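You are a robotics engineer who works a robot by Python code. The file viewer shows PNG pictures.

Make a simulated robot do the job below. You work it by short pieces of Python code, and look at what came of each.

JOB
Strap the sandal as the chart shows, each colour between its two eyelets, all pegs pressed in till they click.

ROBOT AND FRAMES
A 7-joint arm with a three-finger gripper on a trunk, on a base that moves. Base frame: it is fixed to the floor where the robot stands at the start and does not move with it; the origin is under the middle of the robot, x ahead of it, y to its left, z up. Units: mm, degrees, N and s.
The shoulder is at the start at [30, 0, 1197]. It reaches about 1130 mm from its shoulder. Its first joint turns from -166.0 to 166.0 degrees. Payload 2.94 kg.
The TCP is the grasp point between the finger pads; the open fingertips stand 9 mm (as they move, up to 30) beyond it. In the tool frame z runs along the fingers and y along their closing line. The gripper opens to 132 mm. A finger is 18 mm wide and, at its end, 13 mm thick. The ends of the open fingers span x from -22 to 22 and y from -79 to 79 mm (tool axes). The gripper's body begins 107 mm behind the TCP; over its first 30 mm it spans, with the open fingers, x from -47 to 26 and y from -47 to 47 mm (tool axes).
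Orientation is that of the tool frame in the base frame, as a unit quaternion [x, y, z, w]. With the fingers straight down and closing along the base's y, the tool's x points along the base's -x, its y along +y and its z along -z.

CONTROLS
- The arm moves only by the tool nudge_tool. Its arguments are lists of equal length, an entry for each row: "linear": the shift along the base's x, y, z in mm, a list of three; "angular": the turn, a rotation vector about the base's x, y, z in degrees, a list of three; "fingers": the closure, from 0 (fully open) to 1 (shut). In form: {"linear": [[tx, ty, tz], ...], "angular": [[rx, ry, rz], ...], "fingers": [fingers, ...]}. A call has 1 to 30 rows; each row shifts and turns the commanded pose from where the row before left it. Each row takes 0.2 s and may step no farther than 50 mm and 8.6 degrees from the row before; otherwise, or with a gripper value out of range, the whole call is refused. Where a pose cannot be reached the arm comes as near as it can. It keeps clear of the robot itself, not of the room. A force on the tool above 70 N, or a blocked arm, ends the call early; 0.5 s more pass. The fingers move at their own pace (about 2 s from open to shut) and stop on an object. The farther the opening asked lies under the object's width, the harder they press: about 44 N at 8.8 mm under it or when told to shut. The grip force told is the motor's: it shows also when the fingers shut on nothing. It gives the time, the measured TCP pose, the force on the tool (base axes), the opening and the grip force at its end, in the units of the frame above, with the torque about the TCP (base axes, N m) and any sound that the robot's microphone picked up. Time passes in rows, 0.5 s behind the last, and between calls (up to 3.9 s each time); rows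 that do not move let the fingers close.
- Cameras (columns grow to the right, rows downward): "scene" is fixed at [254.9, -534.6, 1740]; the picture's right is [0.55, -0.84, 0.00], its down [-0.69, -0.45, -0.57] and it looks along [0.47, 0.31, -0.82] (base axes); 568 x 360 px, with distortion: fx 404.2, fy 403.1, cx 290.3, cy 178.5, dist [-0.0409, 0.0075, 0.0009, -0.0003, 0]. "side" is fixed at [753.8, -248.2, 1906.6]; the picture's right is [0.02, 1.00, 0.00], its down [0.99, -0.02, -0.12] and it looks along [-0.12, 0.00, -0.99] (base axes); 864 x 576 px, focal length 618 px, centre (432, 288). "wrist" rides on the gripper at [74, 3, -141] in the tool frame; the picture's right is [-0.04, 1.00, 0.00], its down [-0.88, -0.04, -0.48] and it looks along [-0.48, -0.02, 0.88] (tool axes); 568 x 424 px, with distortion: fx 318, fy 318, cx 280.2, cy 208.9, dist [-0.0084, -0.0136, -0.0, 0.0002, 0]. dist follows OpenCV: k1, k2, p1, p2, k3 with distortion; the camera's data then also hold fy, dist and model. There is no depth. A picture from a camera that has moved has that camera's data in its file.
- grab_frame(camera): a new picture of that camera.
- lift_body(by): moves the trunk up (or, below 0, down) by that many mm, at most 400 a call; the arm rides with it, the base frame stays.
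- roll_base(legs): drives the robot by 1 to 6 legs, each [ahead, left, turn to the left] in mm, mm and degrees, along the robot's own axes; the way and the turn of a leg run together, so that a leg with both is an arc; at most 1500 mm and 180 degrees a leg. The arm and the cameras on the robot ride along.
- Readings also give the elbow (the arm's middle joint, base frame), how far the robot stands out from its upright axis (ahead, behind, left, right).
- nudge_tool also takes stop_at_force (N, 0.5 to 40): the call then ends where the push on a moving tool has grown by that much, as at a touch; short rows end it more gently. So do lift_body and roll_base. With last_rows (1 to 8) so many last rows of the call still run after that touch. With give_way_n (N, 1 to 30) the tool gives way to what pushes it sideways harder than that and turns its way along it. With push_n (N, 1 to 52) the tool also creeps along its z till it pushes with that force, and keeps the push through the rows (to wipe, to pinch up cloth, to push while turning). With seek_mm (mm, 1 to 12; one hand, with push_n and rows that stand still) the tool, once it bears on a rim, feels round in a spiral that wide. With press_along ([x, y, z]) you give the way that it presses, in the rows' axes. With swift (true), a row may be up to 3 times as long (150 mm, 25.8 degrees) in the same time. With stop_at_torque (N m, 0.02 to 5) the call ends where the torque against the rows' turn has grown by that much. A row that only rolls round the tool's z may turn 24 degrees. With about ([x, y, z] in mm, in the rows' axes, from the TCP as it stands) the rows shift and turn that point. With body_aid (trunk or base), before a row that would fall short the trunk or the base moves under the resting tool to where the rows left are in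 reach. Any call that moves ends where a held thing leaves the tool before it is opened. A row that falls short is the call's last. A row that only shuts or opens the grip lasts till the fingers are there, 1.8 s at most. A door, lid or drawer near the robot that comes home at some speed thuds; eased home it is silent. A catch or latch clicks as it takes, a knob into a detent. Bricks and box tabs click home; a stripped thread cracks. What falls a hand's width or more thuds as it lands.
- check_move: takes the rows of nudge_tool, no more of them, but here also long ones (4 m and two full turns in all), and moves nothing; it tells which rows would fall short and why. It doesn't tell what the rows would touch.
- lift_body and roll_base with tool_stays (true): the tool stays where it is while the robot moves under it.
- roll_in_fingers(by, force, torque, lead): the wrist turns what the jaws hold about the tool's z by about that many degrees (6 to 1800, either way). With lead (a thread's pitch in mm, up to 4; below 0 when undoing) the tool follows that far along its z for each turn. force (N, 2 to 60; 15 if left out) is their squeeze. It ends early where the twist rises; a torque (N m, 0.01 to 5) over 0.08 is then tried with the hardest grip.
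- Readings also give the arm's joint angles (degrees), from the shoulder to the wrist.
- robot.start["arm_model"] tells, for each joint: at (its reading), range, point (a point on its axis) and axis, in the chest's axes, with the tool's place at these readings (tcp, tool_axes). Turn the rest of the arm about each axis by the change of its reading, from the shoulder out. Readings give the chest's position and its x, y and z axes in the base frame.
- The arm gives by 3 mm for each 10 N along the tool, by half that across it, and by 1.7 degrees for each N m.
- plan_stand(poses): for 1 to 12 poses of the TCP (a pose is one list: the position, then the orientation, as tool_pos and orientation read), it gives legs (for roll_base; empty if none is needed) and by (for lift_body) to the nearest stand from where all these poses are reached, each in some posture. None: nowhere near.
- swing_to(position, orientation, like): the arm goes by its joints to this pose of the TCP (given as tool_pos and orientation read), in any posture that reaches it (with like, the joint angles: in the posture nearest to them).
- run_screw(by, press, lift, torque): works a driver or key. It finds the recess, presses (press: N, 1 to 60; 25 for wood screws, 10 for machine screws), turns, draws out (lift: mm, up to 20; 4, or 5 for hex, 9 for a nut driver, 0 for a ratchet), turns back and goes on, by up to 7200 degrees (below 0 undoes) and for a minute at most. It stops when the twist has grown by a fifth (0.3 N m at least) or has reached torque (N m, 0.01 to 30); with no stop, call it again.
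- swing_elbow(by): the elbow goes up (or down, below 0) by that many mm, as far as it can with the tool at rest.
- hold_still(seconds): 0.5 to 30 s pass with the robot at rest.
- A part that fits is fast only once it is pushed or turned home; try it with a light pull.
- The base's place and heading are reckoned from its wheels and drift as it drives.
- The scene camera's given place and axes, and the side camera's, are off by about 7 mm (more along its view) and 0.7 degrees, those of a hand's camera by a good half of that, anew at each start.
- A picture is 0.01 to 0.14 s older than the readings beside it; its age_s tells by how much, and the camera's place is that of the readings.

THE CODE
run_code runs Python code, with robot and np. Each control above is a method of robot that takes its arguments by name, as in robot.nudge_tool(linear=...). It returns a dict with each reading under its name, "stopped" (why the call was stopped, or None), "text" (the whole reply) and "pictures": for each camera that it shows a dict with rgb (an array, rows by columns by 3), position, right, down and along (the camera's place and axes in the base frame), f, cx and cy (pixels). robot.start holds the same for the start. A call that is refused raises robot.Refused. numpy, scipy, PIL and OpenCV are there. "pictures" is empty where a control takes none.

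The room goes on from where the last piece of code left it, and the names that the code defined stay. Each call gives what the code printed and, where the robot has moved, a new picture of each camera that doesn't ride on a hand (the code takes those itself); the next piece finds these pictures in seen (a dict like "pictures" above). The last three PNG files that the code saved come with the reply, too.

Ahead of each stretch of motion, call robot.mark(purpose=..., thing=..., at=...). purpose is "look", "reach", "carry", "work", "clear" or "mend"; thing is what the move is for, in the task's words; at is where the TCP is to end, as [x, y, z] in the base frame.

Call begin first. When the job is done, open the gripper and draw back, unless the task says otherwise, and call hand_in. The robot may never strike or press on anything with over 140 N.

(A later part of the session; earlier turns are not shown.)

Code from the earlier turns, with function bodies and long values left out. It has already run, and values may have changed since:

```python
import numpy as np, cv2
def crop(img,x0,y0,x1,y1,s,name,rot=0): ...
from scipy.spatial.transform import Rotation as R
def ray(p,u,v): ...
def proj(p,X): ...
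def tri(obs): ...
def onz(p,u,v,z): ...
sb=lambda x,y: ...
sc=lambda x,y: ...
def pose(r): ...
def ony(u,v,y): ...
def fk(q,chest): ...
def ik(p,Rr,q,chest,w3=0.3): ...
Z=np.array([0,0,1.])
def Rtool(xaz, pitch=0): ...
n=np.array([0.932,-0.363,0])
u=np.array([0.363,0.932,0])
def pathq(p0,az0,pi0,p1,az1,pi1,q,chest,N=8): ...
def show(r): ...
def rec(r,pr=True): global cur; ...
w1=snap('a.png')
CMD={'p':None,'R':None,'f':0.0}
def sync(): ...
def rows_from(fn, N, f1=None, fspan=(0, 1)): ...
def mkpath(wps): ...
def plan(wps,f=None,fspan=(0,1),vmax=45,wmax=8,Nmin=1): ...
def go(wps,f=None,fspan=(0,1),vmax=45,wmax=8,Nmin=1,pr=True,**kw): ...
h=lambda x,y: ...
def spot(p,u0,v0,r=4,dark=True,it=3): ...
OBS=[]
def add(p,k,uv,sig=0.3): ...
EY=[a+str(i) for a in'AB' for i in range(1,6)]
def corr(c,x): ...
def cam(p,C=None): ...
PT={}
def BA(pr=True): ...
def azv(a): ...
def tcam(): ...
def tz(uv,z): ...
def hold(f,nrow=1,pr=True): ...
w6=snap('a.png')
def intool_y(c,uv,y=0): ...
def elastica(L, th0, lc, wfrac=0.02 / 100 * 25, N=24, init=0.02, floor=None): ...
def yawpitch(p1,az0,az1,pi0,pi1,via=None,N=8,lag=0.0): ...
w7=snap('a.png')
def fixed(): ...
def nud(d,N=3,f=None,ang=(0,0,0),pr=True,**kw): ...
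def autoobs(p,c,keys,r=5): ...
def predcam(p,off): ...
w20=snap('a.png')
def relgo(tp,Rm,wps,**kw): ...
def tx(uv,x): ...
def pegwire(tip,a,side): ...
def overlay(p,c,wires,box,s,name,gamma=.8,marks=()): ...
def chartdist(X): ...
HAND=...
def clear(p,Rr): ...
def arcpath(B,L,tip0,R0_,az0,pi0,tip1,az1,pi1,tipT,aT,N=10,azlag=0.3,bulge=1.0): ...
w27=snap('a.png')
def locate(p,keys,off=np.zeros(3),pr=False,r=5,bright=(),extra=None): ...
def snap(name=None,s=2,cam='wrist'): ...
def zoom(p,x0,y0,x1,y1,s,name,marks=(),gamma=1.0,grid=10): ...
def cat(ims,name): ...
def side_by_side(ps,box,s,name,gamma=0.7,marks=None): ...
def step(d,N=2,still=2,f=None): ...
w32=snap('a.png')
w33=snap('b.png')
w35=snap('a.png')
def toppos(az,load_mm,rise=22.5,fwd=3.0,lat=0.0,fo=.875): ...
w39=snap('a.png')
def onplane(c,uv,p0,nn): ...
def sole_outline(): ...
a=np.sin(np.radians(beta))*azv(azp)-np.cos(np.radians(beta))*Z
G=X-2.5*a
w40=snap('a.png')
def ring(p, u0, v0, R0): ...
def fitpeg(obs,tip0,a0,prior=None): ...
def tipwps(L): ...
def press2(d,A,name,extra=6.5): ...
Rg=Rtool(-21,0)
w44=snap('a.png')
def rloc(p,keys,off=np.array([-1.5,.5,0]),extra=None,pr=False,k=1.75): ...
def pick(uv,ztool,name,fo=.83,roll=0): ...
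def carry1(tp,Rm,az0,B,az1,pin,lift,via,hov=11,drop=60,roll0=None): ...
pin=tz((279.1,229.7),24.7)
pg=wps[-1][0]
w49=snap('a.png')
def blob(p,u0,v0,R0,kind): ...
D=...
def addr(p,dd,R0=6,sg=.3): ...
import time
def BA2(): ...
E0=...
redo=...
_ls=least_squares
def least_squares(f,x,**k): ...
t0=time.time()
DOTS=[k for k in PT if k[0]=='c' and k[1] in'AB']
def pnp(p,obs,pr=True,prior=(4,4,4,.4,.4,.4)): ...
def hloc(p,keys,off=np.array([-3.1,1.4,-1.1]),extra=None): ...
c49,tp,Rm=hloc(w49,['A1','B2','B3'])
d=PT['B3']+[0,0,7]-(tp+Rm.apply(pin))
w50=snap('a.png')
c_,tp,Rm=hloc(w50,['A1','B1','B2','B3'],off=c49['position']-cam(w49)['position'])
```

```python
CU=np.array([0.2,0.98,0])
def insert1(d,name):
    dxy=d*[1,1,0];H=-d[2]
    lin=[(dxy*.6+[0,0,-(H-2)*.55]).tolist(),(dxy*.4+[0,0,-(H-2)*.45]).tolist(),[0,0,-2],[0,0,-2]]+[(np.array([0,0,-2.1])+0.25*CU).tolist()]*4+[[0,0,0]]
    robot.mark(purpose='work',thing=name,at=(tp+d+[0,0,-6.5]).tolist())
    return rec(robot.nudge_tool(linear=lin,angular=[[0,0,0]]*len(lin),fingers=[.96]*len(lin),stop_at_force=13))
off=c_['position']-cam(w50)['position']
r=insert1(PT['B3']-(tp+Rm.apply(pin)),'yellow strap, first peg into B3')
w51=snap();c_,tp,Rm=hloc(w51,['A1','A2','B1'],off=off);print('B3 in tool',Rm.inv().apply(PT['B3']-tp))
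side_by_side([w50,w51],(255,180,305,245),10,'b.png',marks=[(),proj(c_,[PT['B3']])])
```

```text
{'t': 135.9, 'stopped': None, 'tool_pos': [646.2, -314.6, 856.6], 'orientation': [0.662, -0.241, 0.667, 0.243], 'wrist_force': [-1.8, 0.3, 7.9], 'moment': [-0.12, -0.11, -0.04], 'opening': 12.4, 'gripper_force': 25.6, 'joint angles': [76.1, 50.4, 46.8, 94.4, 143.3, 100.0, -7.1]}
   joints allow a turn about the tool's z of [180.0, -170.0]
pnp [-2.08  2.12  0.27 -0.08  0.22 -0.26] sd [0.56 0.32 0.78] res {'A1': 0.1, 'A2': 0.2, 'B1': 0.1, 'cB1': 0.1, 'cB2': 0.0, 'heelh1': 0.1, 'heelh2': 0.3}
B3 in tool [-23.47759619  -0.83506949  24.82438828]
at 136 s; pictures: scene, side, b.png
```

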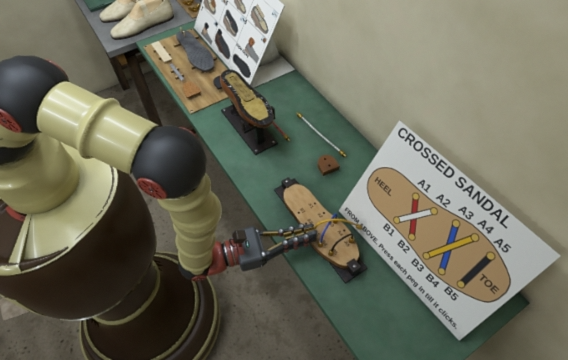

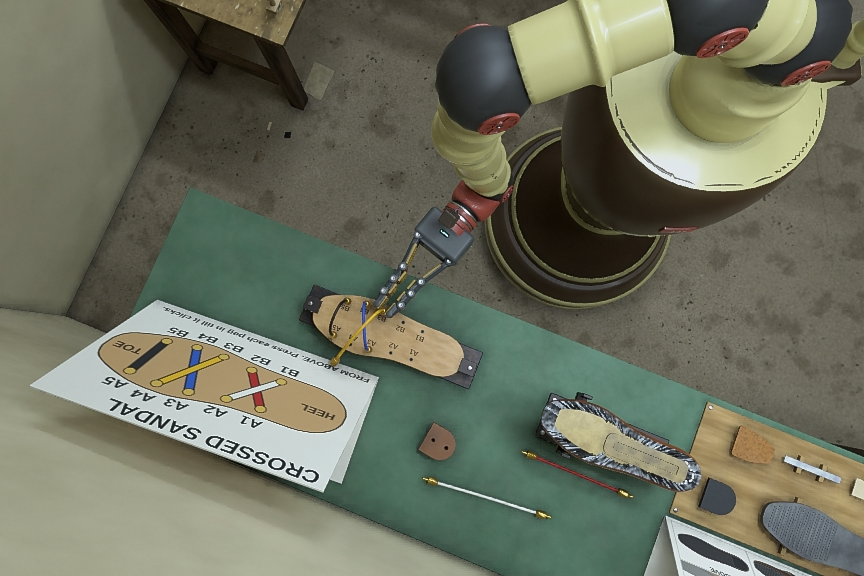

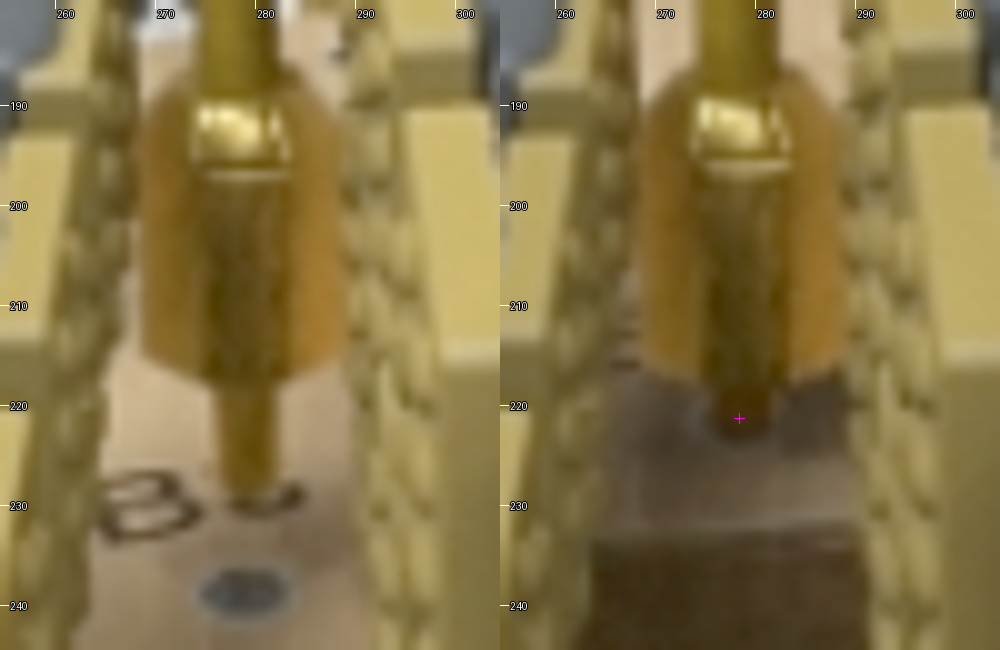

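```python
def toppress(B,az,keys,off,name):
    global tp,Rm,c_
    robot.mark(purpose='reach',thing=name+', top of the peg in '+B,at=(tp+3*azv(az)+[0,0,22.5]).tolist())
    toppos(az,3.7,lat=-0.6)
    w=snap();c_,tp,Rm=hloc(w,keys,off=off);b=Rm.inv().apply(PT[B]-tp);print(B,'in tool',b)
    ims=[zoom(w,255,195,305,270,10,None,proj(c_,[PT[B]+[0,0,k] for k in(0,5,22)]),.7)]
    if abs(b[1]+0.5)<1.8 and -48.5<b[0]<-44 and 19<b[2]<25.5:
        gap=-b[0]-44;sd_=azv(az+90)*(0.3-b[1])*0.5
        lin=[(sd_+[0,0,-gap-1]).tolist()]+[(0.55*CU+[0,0,-4.2]).tolist()]*3+[[0,0,0]]*2
        robot.mark(purpose='work',thing=name+', press peg home in '+B,at=(tp+[0,0,-gap-5]).tolist())
        r=rec(robot.nudge_tool(linear=lin,angular=[[0,0,0]]*len(lin),fingers=[.955]*len(lin)))
        w=snap();c_,tp,Rm=hloc(w,keys,off=off);print(B,'in tool',Rm.inv().apply(PT[B]-tp))
        ims.append(zoom(w,255,195,305,270,10,None,proj(c_,[PT[B]+[0,0,17],PT[B]-6*azv(az)]),.7))
    cat(ims,'b.png')
toppress('B3',-40,['A1','A2','B1'],off,'yellow strap')
```

```text
{'t': 138.6, 'stopped': None, 'tool_pos': [648.9, -315.9, 877.3], 'orientation': [0.666, -0.244, 0.663, 0.241], 'wrist_force': [0.2, 0.0, -0.6], 'moment': [0.03, 0.01, 0.0], 'opening': 6.4, 'gripper_force': 0.0, 'joint angles': [75.8, 46.7, 46.6, 97.5, 143.9, 98.6, -6.3]}
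   joints allow a turn about the tool's z of [180.0, -170.0]
pnp [-2.46  1.53 -1.39 -0.07  0.27 -0.3 ] sd [0.53 0.32 0.86] res {'A1': 0.1, 'A2': 0.0, 'B1': 0.0, 'cA1': 0.1, 'cA2': 0.1, 'cB3': 0.1, 'heelh1': 0.2, 'heelh2': 0.4}
B3 in tool [-44.74906819  -0.15544003  21.71616688]
{'t': 141.0, 'stopped': None, 'tool_pos': [648.4, -314.6, 870.4], 'orientation': [0.659, -0.239, 0.67, 0.245], 'wrist_force': [-2.3, 1.9, 15.7], 'moment': [-0.21, -0.19, -0.02], 'opening': 6.4, 'gripper_force': 0.1, 'joint angles': [75.8, 48.6, 46.8, 95.6, 143.8, 99.9, -6.7]}
   mean force [-1.64, 1.19, 15.51]
   joints allow a turn about the tool's z of [180.0, -170.0]
   heard snap
pnp [-3.32  2.33 -1.94 -0.03  0.28 -0.31] sd [0.56 0.35 0.92] res {'A1': 0.0, 'A2': 0.0, 'B1': 0.0, 'cA2': 0.0, 'heelh1': 0.1, 'heelh2': 0.1}
B3 in tool [-38.6122071   -0.66998692  22.08666017]
at 141 s; pictures: scene, side, b.png
```

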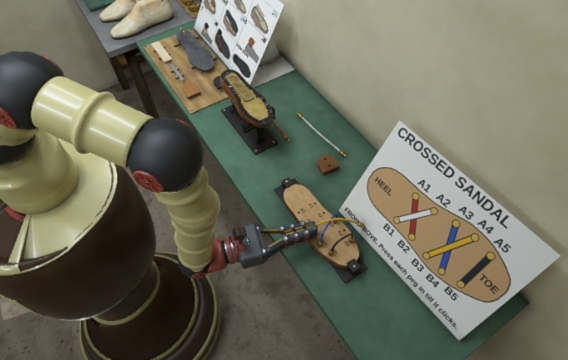

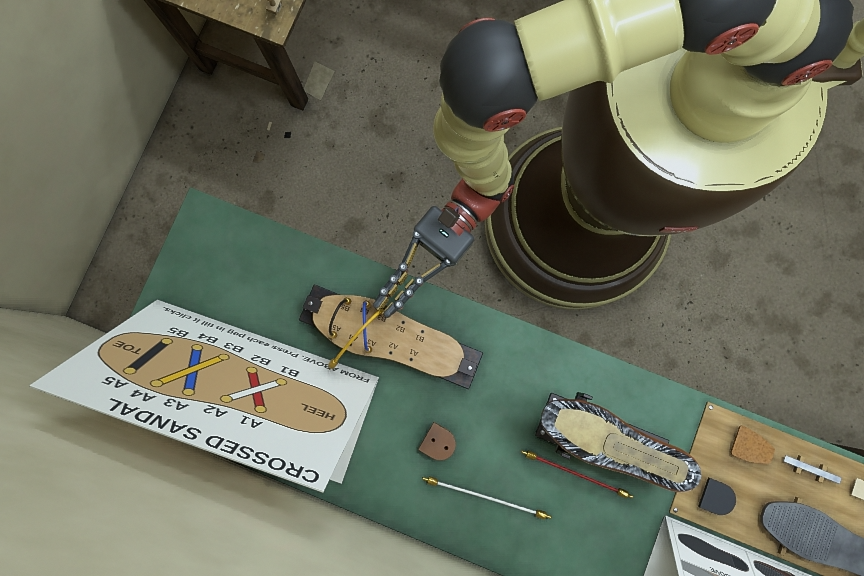

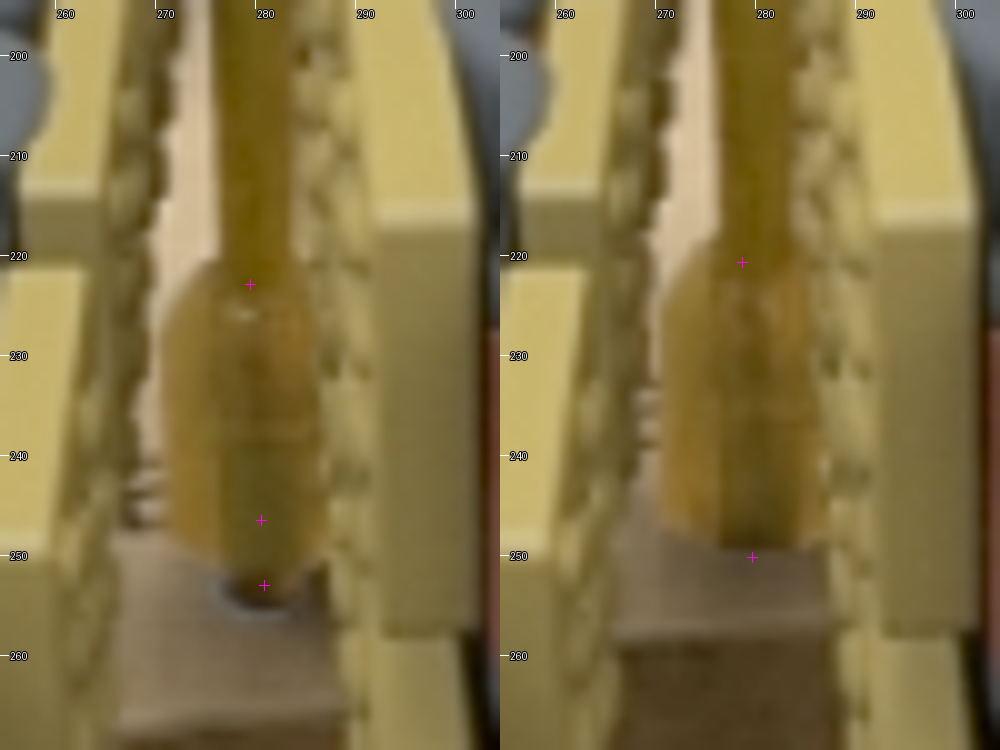

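```python
def release1(az,H,name,load=7.5):
    f_=azv(az)
    robot.mark(purpose='reach',thing=name,at=(tp+6*f_+[0,0,H]).tolist())
    lin=[(-.8*CU+[0,0,load*.55]).tolist(),(-.8*CU+[0,0,load*.55]).tolist(),[0,0,H*.2],(1*f_+[0,0,H*.33]).tolist(),(2*f_+[0,0,H*.3]).tolist(),(3*f_+[0,0,H*.17]).tolist()]
    r=rec(robot.nudge_tool(linear=lin,angular=[[0,0,0]]*6,fingers=[.955,.9,.87,.85,.84,.84]));CMD['f']=.84
release1(-40,66,'yellow strap, second peg')
w52=snap('a.png');c52,tp,Rm=hloc(w52,['A1','B1','B2','A2'],off=off);print(tp)
sd=snap(cam='side');sn=snap(cam='scene')
cat([zoom(sd,315,335,360,380,14,None),zoom(sn,335,200,380,245,14,None)],'b.png')
```

```text
{'t': 143.2, 'stopped': None, 'tool_pos': [651.9, -318.3, 938.7], 'orientation': [0.664, -0.244, 0.664, 0.243], 'wrist_force': [0.2, 0.4, -0.7], 'moment': [-0.01, -0.02, -0.04], 'opening': 24.0, 'gripper_force': 0.0, 'joint angles': [75.2, 38.0, 45.5, 104.2, 144.9, 96.4, -4.4]}
   joints allow a turn about the tool's z of [180.0, -170.0]
pnp [ 0.85  0.52 -4.1   0.01  0.13  0.  ] sd [0.57 0.6  1.34] res {'B1': 0.0, 'cB1': 0.0, 'heelh1': 0.1, 'heelh2': 0.2}
[ 654.01372816 -317.70682112  934.76462095]
at 143 s; pictures: scene, side, a.png, b.png
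```

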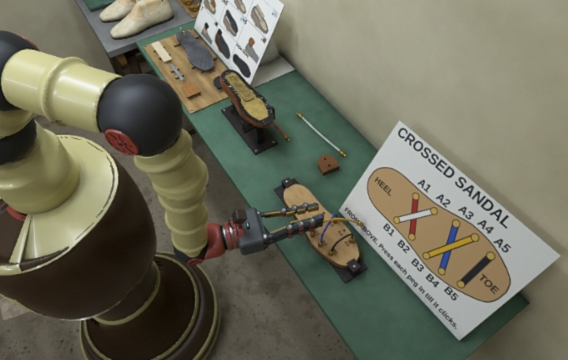

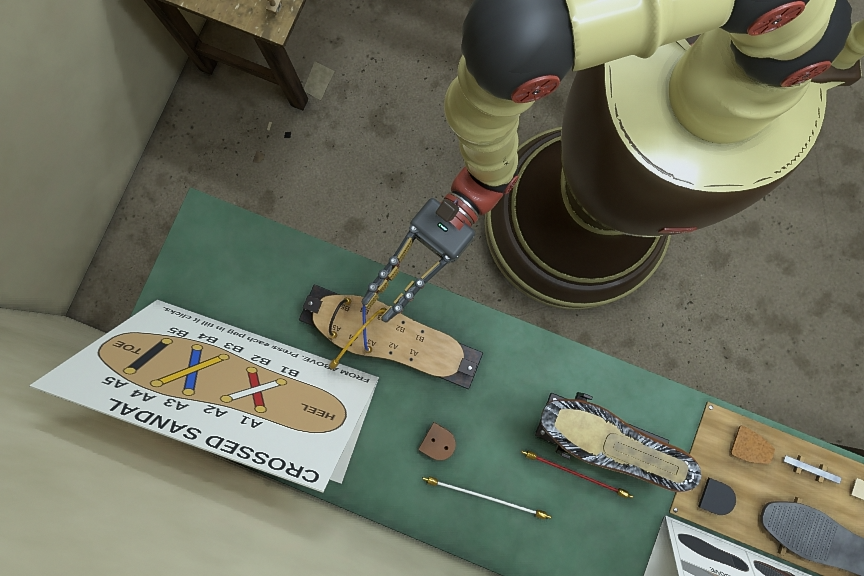

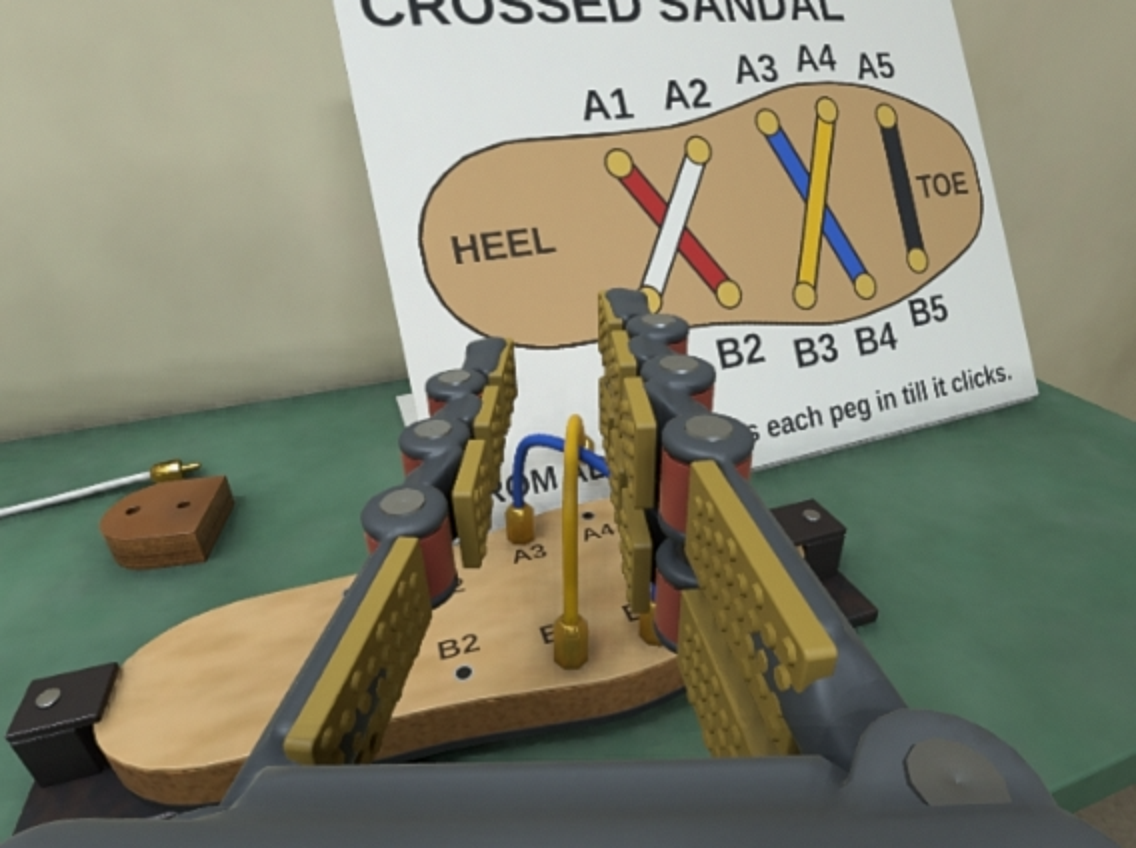

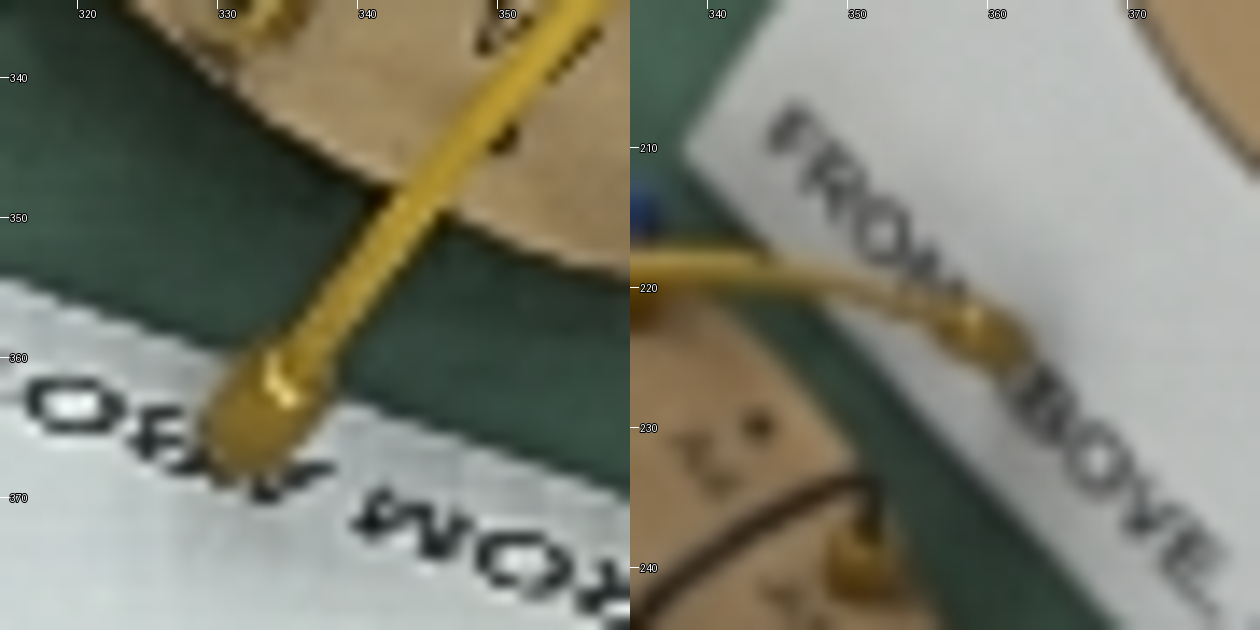

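```python
def mloc(p,dd,pr=True):
    ob={}
    for k,uv in dd.items():
        q=h(*uv)
        if k in EY: q=spot(p,*q,r=4)
        elif k.startswith('heel'): q=spot(p,*q,r=3)
        ob[k]=q
    return pnp(p,ob,pr)
c52,tp,Rm=mloc(w52,dict(B2=(463,673),A4=(588,516),cA1=(619,162),cA2=(697,150),cA3=(767,121),cA5=(886,116),cB2=(729,294),cB3=(805,294),cB4=(865,286),cB5=(918,259),bT=(811,516),bH=(49,698),heelh1=(184,505),heelh2=(133,511)));print(tp)
X,e=tri([(cam(sd),333.3,363.7),(cam(sn),359.8,223.5)]);print(X,e,X@n,X@u,chartdist(X[None]),proj(c52,X))
azp=np.degrees(np.arctan2(*(X-PT['B3'])[[1,0]]));pl=azv(azp+90);print(azp)
for uv in[(336,218.6),(342,218.5),(348,219.6),(353,221),(356.5,222.2),(359.8,223.5)]:
    Y=onplane(cam(sn),uv,PT['B3'],pl)-PT['B3'];print(np.hypot(*Y[:2]).round(1),Y[2].round(1))
zoom(w52,275,195,310,240,16,'a.png',proj(c52,[X]))
```

```text
pnp [-1.59  1.45 -1.51  0.13  0.28 -0.2 ] sd [0.44 0.31 0.72] res {'B2': 0.1, 'A4': 0.1, 'cA1': 0.3, 'cA2': 0.7, 'cA3': 0.2, 'cA5': 0.3, 'cB2': 0.2, 'cB3': 0.5, 'cB4': 0.3, 'cB5': 0.6, 'bT': 0.6, 'bH': 0.1, 'heelh1': 0.1, 'heelh2': 0.3}
[ 651.07476183 -317.003113    936.87872656]
[ 751.08942407 -413.97091957  842.35591757] [0.19359230945268366, 0.1935923094528612] 850.2867870393046 -113.1754361055965 [19.89609678] [[290.9937383  223.67366469]]
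-44.394495819049034
55.8 62.5
71.4 56.9
87.9 45.0
102.4 32.1
112.9 21.8
123.1 10.9
at 143 s; pictures: a.png
```

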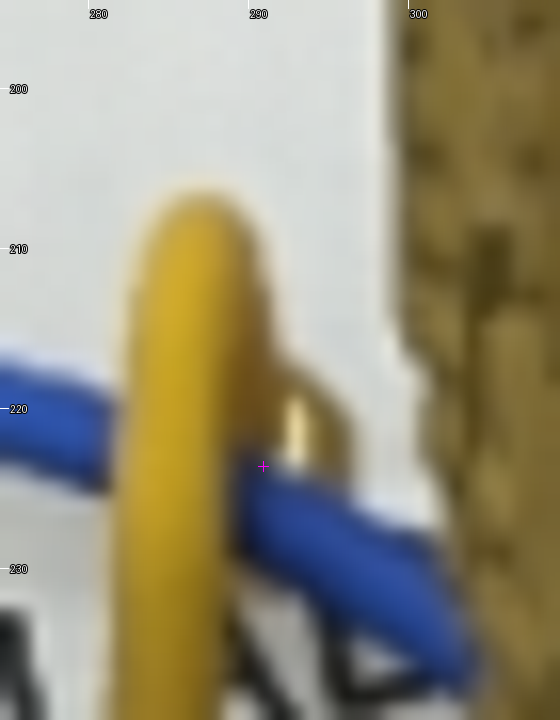

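```python
def pregrasp(X,azp,beta,mis,via,name,back=14,fo=.85,x0=-6):
    global a,G,Rg,pg
    a=np.sin(np.radians(beta))*azv(azp)-np.cos(np.radians(beta))*Z;G=X-2.5*a
    Rg=Rtool(azp,beta-mis);pg=G-Rg.apply([x0,0,26+back]);pf=G-Rg.apply([x0,0,26])
    tips=pf+Rg.apply([[x,y,30] for x,y in((9,-23),(-9,-23),(22,10),(22,23),(-22,10),(-22,23))])
    print('tips: chart',chartdist(tips).round(),'n',(tips@n).round(),'z',tips[:,2].round(),clear(pf,Rg))
    robot.mark(purpose='reach',thing=name,at=pf.tolist())
    return relgo(tp,Rm,via+[(pg,Rg)],f=fo)
r=pregrasp(X,azp,44,7,[(np.array([682,-348,945]),Rtool(-42,72)),(np.array([716,-380,918]),Rtool(-44,48))],'yellow strap, second peg')
w53=snap('a.png');sd2=snap(cam='side')
zoom(w53,250,150,310,215,14,'b.png',proj(predcam(w53,np.array([-3,0,0])),[G,X+19*a]),.8)
```

```text
tips: chart [ 6. 12. 13. 17. 27. 32.] n [871. 858. 868. 862. 835. 830.] z [850. 839. 858. 858. 831. 831.] (np.float64(2.0), np.float64(831.0))
{'t': 145.4, 'stopped': None, 'tool_pos': [739.4, -402.7, 881.8], 'orientation': [0.878, -0.358, 0.295, 0.118], 'wrist_force': [0.4, -0.9, 0.1], 'moment': [0.03, 0.0, -0.01], 'opening': 21.1, 'gripper_force': 0.1, 'joint angles': [61.6, 37.4, 19.4, 99.4, 138.8, 16.1, 26.4]}
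   joints allow a turn about the tool's z of [150.0, -290.0]
  rows 9 err [ 3.3 -3.4  2.1] [ 0.13 -0.2   0.11]
at 145 s; pictures: scene, side, a.png, b.png
```

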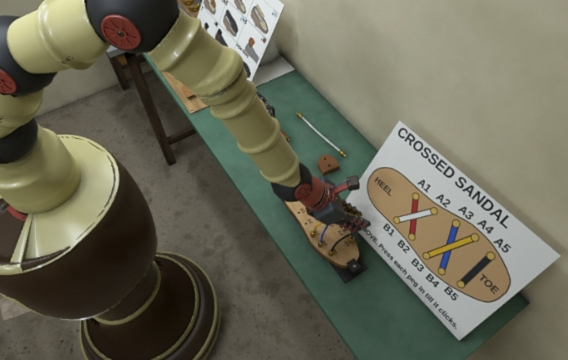

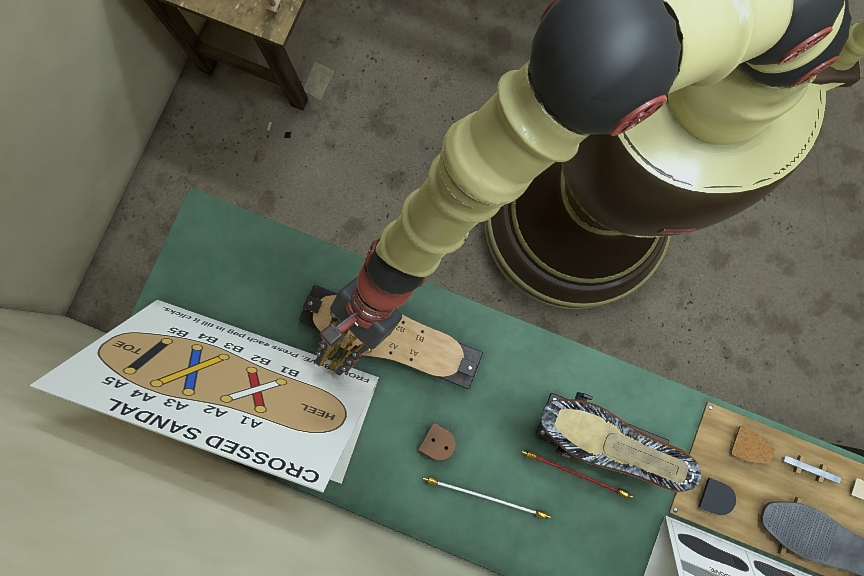

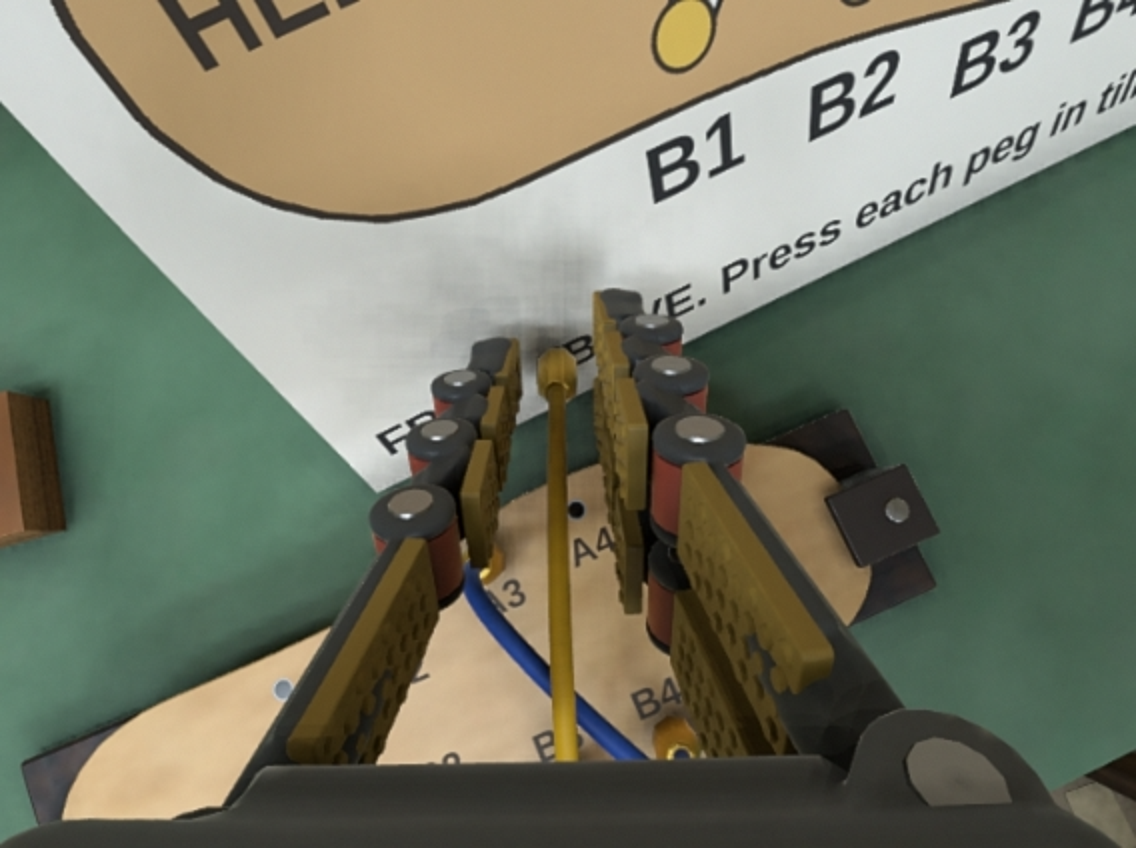

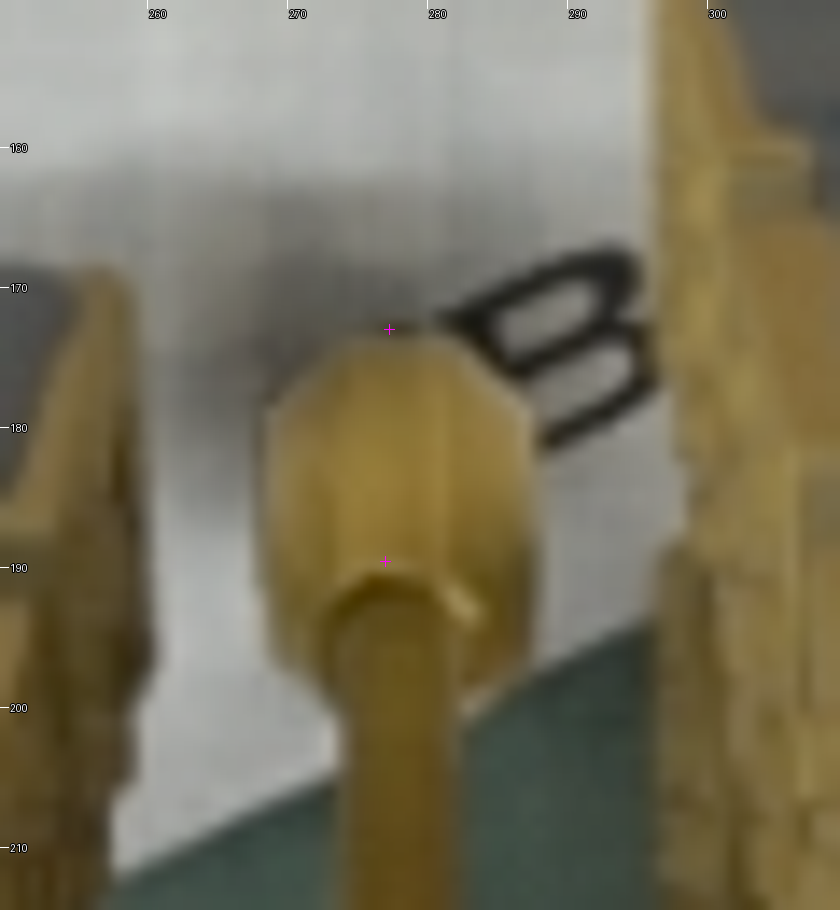

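```python
c_,tp,Rm=mloc(w53,{'A4':(576,509),'bT':(897,510),'cB1':(684,34)})
print(tp,(Rm*Rg.inv()).as_rotvec(degrees=True))
print('X in tool',Rm.inv().apply(X-tp),'a in tool',Rm.inv().apply(a),proj(c_,X))
from PIL import Image
Image.fromarray(w53['rgb']).resize((1136,848),Image.LANCZOS).save('a.png')
```

```text
pnp [-2.49  0.58 -2.03  0.19 -0.15 -0.26] sd [1.1  1.33 0.41] res {'A4': 0.0, 'bT': 0.2, 'cB1': 0.1}
[ 737.67452512 -400.98347689  880.79783799] [ 0.2387698  -0.35345585 -0.19026726]
X in tool [-8.28581546  0.1136235  41.9254908 ] a in tool [0.12039816 0.00294522 0.99272131] [[279.09079761 186.54253431]]
at 145 s; pictures: a.png
```

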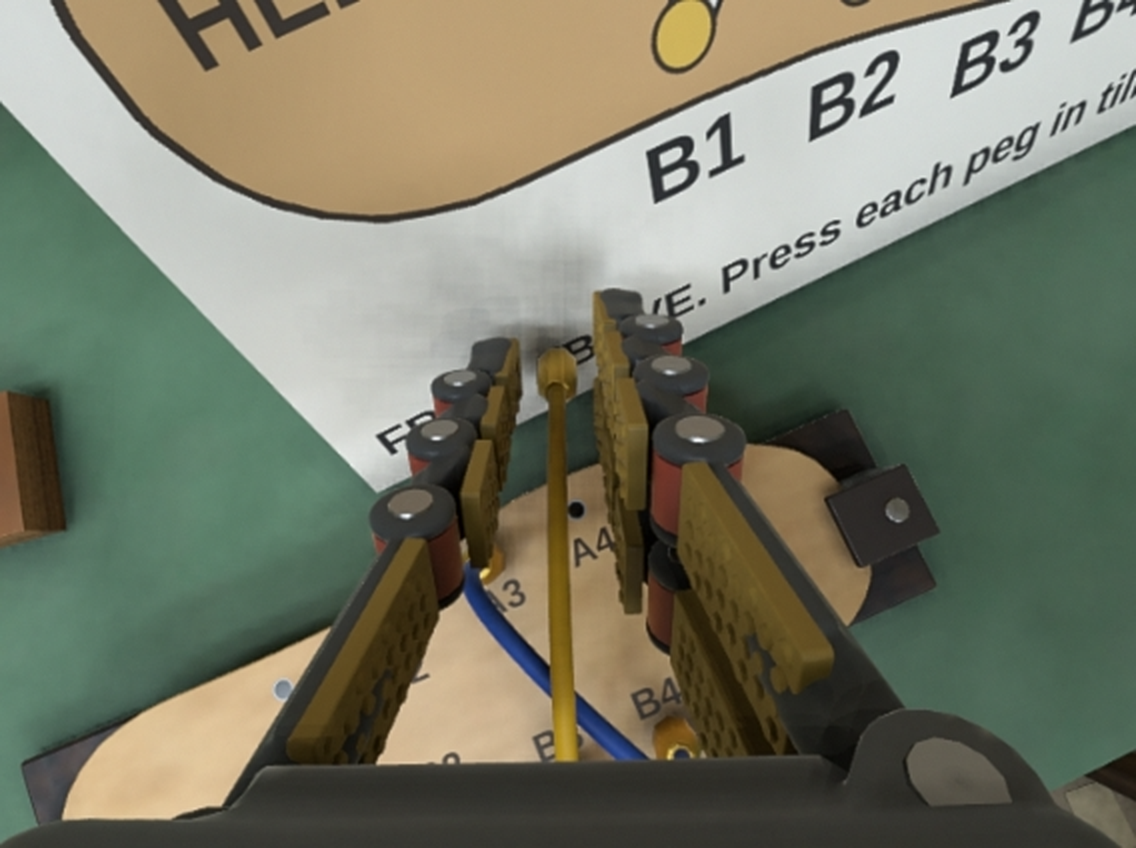

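```python
print(sd.get('cam'),sn.get('cam'),c52.get('cam') if isinstance(c52,dict) else None)
cw=c_
tip0=X+18.3*a
obs=[(cam(sd),28,np.array([336,360.]),.8),(cam(sd),18.3,np.array([333.3,363.7]),.6),(cam(sn),18.3,np.array([359.8,223.5]),.6),(cw,18.3,np.array([278,187.]),.8),(cw,28,np.array([277.6,194.5]),.8)]
tipE,aE=fitpeg(obs,tip0,a,prior=(43,4,-44.4,5))
print('tip in tool',Rm.inv().apply(tipE-tp),'a',Rm.inv().apply(aE),'G',Rm.inv().apply(tipE-20.8*aE-tp))
overlay(w53,cw,pegwire(tipE,aE,azv(45.6)),(255,160,305,210),14,'a.png')
zoom(w53,255,160,305,210,14,'b.png',gamma=.7)
cat([Image.open('a.png'),Image.open('b.png')],'a.png')
import os;os.remove('b.png')
```

```text
side scene None
tip [ 759.9 -422.1  829.9] beta 42.5 az -45.3 sd [1.1 1.  2.9] [2.9 3.7] res [-0.3  1.1  0.6  0.1 -0.1 -0.6  0.2 -0.3  0.4  0.4 -0.1 -0.2]
tip in tool [-6.235144   -0.162722   59.06731884] a [0.09369091 0.01419236 0.99550017] G [-8.183915   -0.45792315 38.36091529]
at 145 s; pictures: a.png
```

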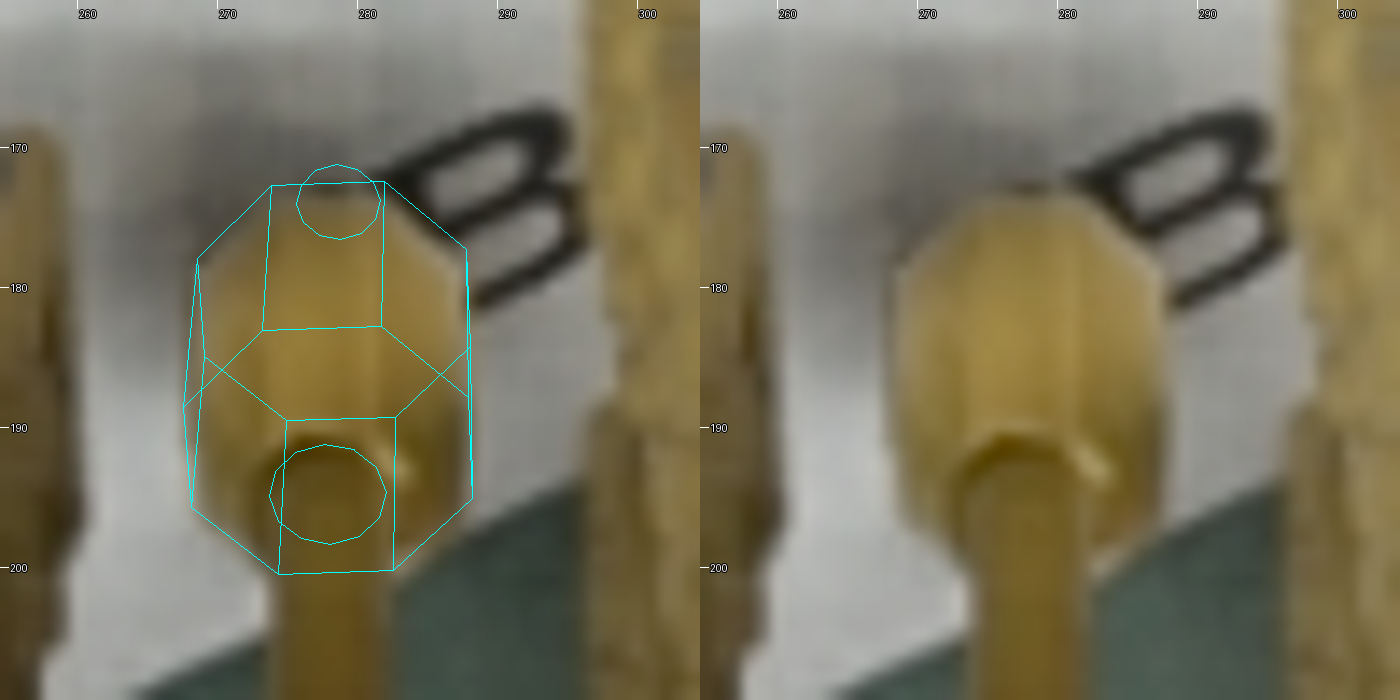

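```python
dT=np.array([-2.1,-0.3,12.7]);d=Rm.apply(dT)
pf=tp+d
tips=pf+Rm.apply([[x,y,30] for x,y in((9,-23),(-9,-23),(22,10),(22,23),(-22,10),(-22,23))])
print(chartdist(tips).round(1),tips[:,2].round(),clear(pf,Rm))
robot.mark(purpose='reach',thing='yellow cord, second peg',at=pf.tolist())
lin=[(d*k).tolist() for k in(.4,.4,.2)]+[[0,0,0]]*2
r=rec(robot.nudge_tool(linear=lin,angular=[[0,0,0]]*5,fingers=[.85,.85,.85,1,1],stop_at_force=6));CMD['f']=1
w54=snap('a.png')
```

```text
[ 6.2 12.1 13.4 17.8 27.6 32.1] [851. 840. 859. 859. 832. 832.] (np.float64(2.0), np.float64(832.0))
{'t': 147.7, 'stopped': None, 'tool_pos': [743.6, -405.0, 869.6], 'orientation': [0.878, -0.359, 0.296, 0.115], 'wrist_force': [-0.6, 0.1, -0.9], 'moment': [0.0, 0.01, 0.01], 'opening': 12.0, 'gripper_force': 43.9, 'joint angles': [61.4, 39.0, 19.8, 97.8, 139.3, 16.5, 26.1]}
   mean force [0.06, 0.43, 0.46]
   joints allow a turn about the tool's z of [150.0, -290.0]
at 148 s; pictures: scene, side, a.png
```

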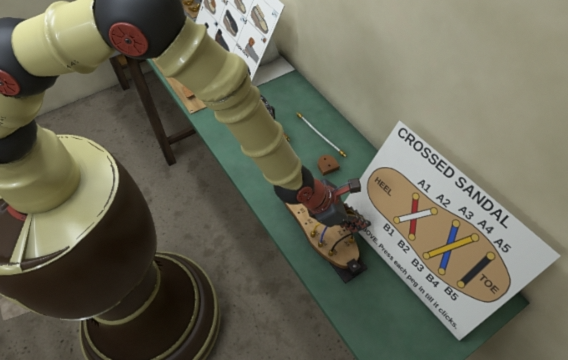

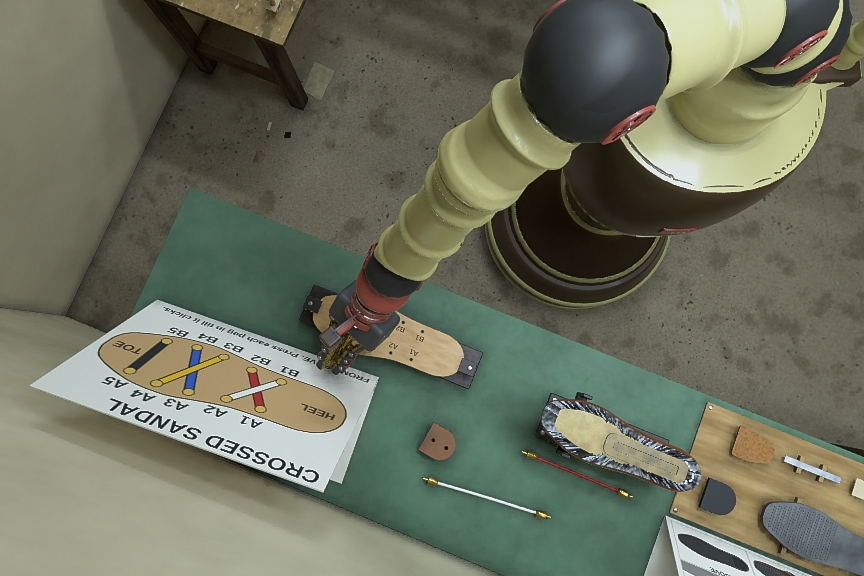

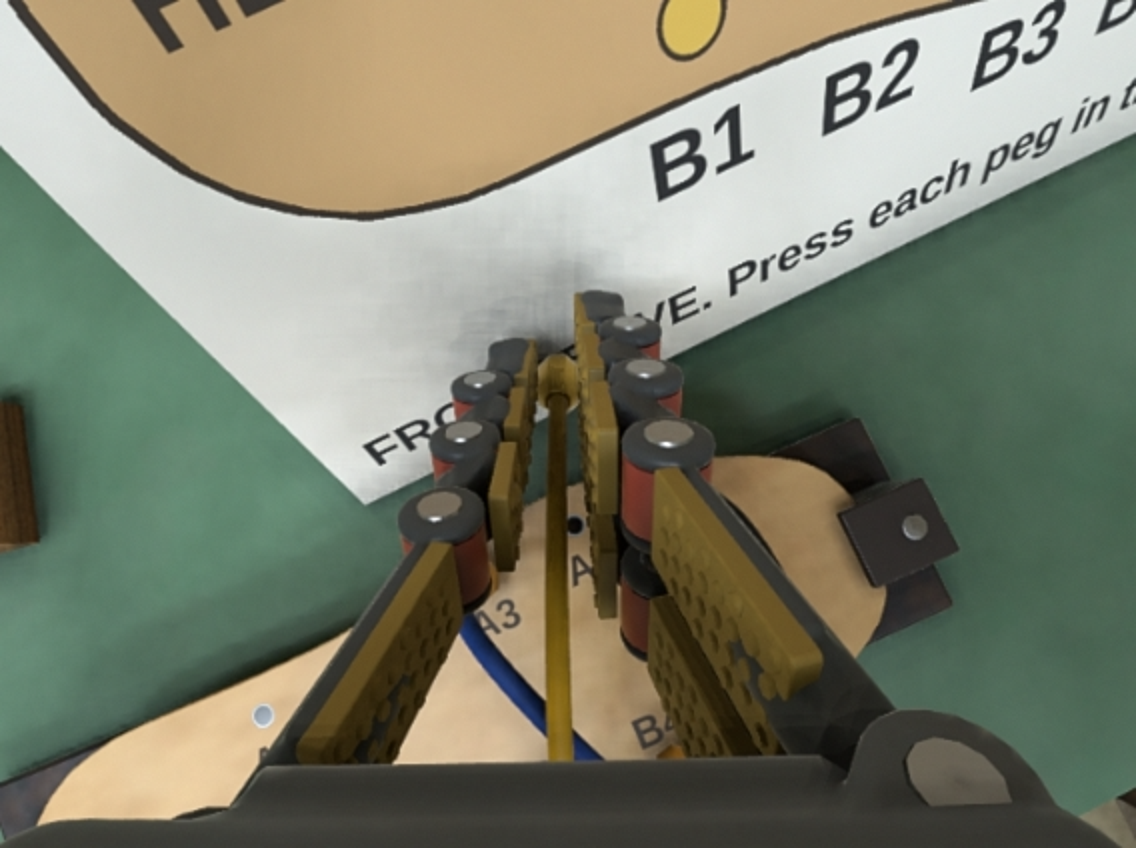

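```python
c_,tp,Rm=mloc(w54,{'A4':(575,524),'bT':(914,526),'A1':(263,715)})
print(tp,pf,(Rm*Rg.inv()).as_rotvec(degrees=True))
tT=Rm.inv().apply(tipE-tp);aT=Rm.inv().apply(aE);print(tT,aT)
ims=[]
for t_,a_ in((np.array([-4.4,0,46.4]),np.array([.08,0,1.])),):
    overlay(w54,tcam(),pegwire(t_,a_,[0,1,0]),(255,160,305,215),14,'a.png');ims.append(Image.open('a.png').copy())
ims.append(zoom(w54,255,160,305,215,14,None,gamma=.7))
cat(ims,'a.png')
```

```text
pnp [-2.87  2.57  0.7  -0.31  0.28  0.69] sd [1.4  1.14 0.52] res {'A4': 0.3, 'bT': 1.8, 'A1': 0.1}
[ 740.92388878 -403.90400641  869.86281741] [ 742.20452609 -404.91027543  869.40269234] [-0.09861993 -0.214834    0.61796139]
[-3.23473582  0.09239999 47.70378928] [0.0911036  0.01934155 0.99565357]
at 148 s; pictures: a.png
```

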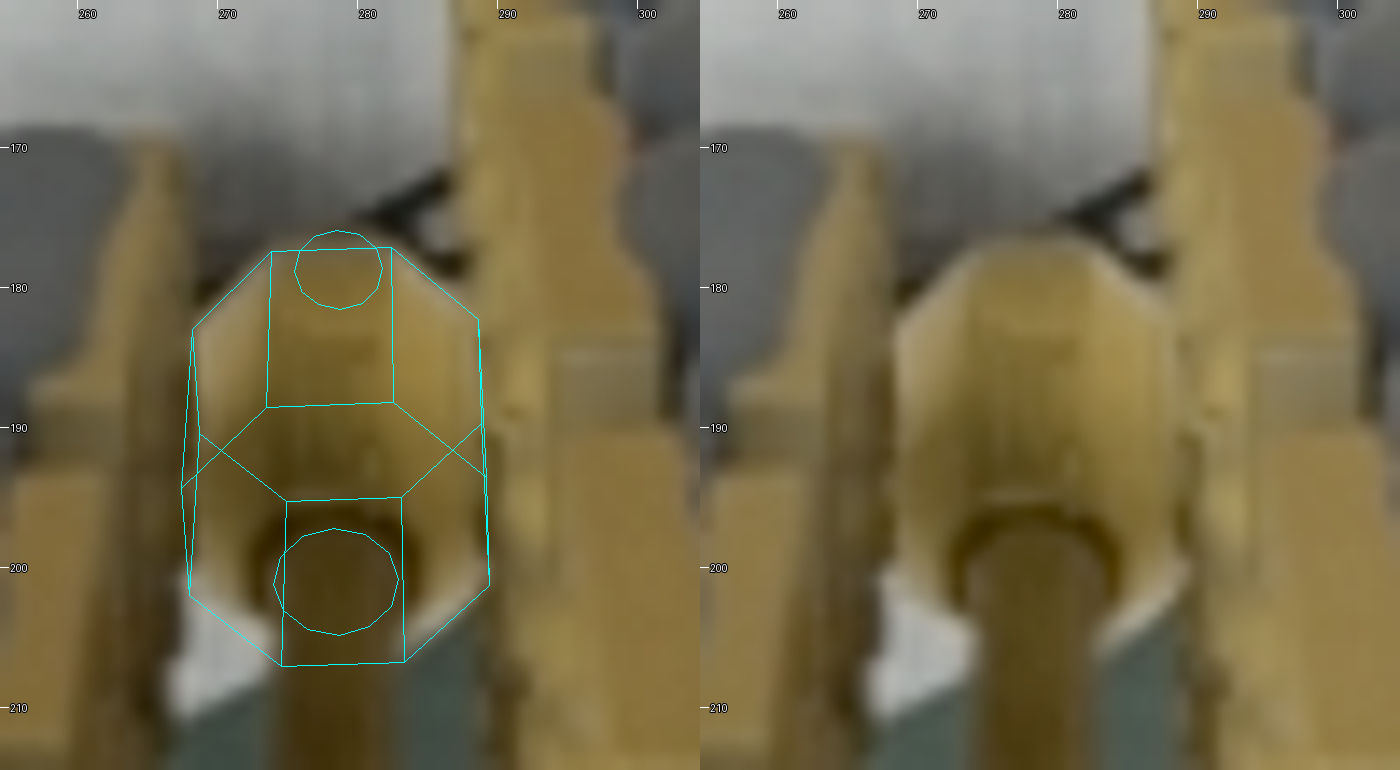

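```python
tipT=np.array([-4.4,0,46.4])
tp=0.5*(tp+pf);Rm=Rg
t0=tp+Rm.apply(tipT);print(t0)
for azE in(-35,-42):
    L=[((751,-414,840),-43,28),((735,-401,848),azE-2,12),(PT['A4']+[3,-2.5,15],azE,-1),(PT['A4']+[0,0,11],azE,-4.5)]
    W=tipwps(L);CMD['p']=tp.copy();CMD['R']=Rm
    print([clear(*w_) for w_ in W])
    rw=plan(W,1,vmax=30,wmax=7);print(len(rw['linear']));print(robot.check_move(**rw)['text'])
print(HAND.min(0),HAND.max(0))
```

```text
[ 759.00628395 -421.48440206  829.92808111]
[(np.float64(13.0), np.float64(846.0)), (np.float64(27.0), np.float64(860.0)), (np.float64(35.0), np.float64(863.0)), (np.float64(34.0), np.float64(857.0))]
8
every row is in reach
[(np.float64(13.0), np.float64(846.0)), (np.float64(25.0), np.float64(860.0)), (np.float64(33.0), np.float64(863.0)), (np.float64(33.0), np.float64(857.0))]
8
every row is in reach
[ -55.  -55. -268.] [100.79598423  55.          30.        ]
at 148 s; pictures: scene, side
```

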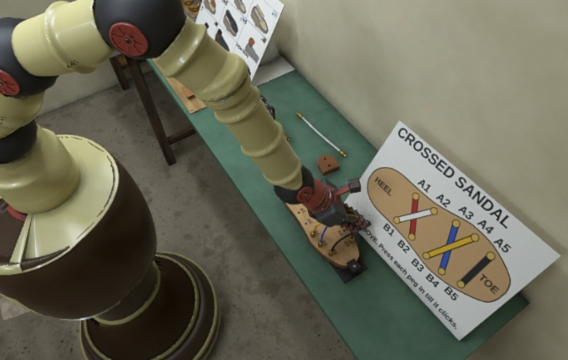

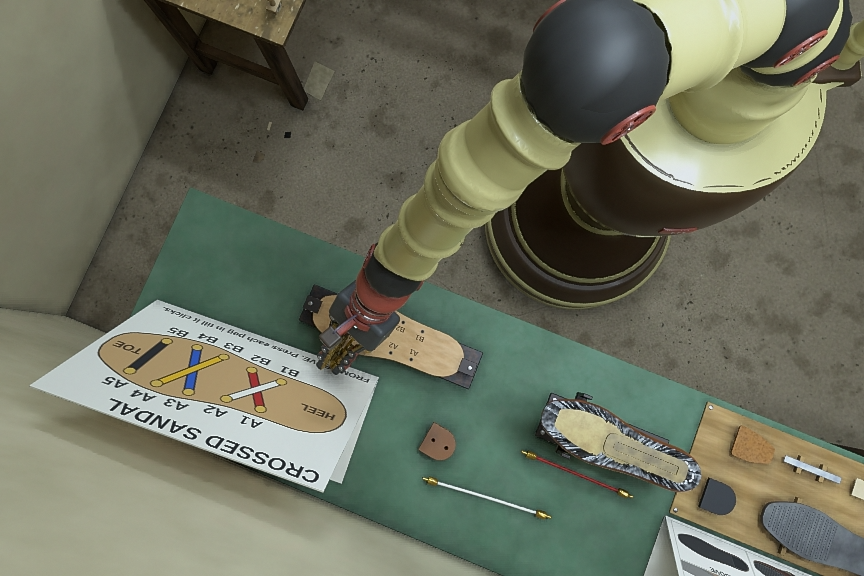

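```python
azE=-37
L=[((751,-414,840),-43,28),((735,-401,848),azE-2,12),(PT['A4']+[3,-2.5,15],azE,-1),(PT['A4']+[0,0,11],azE,-4.5)]
W=tipwps(L)
robot.mark(purpose='carry',thing='yellow cord, second peg to A4',at=W[-1][0].tolist())
r=relgo(tp,Rm,W,f=1,vmax=25,wmax=5.5)
w55=snap('a.png')
```

```text
{'t': 150.5, 'stopped': None, 'tool_pos': [725.8, -393.3, 888.7], 'orientation': [0.947, -0.318, -0.035, -0.016], 'wrist_force': [-0.2, 0.2, 0.2], 'moment': [-0.03, 0.0, -0.01], 'opening': 12.0, 'gripper_force': 43.3, 'joint angles': [57.7, 61.1, -13.7, 87.7, -1.5, 49.0, 160.6]}
   joints allow a turn about the tool's z of [10.0, -330.0]
  rows 10 err [ 1.1 -1.4  0.2] [ 0.3  -0.37 -0.14]
at 151 s; pictures: scene, side, a.png
```

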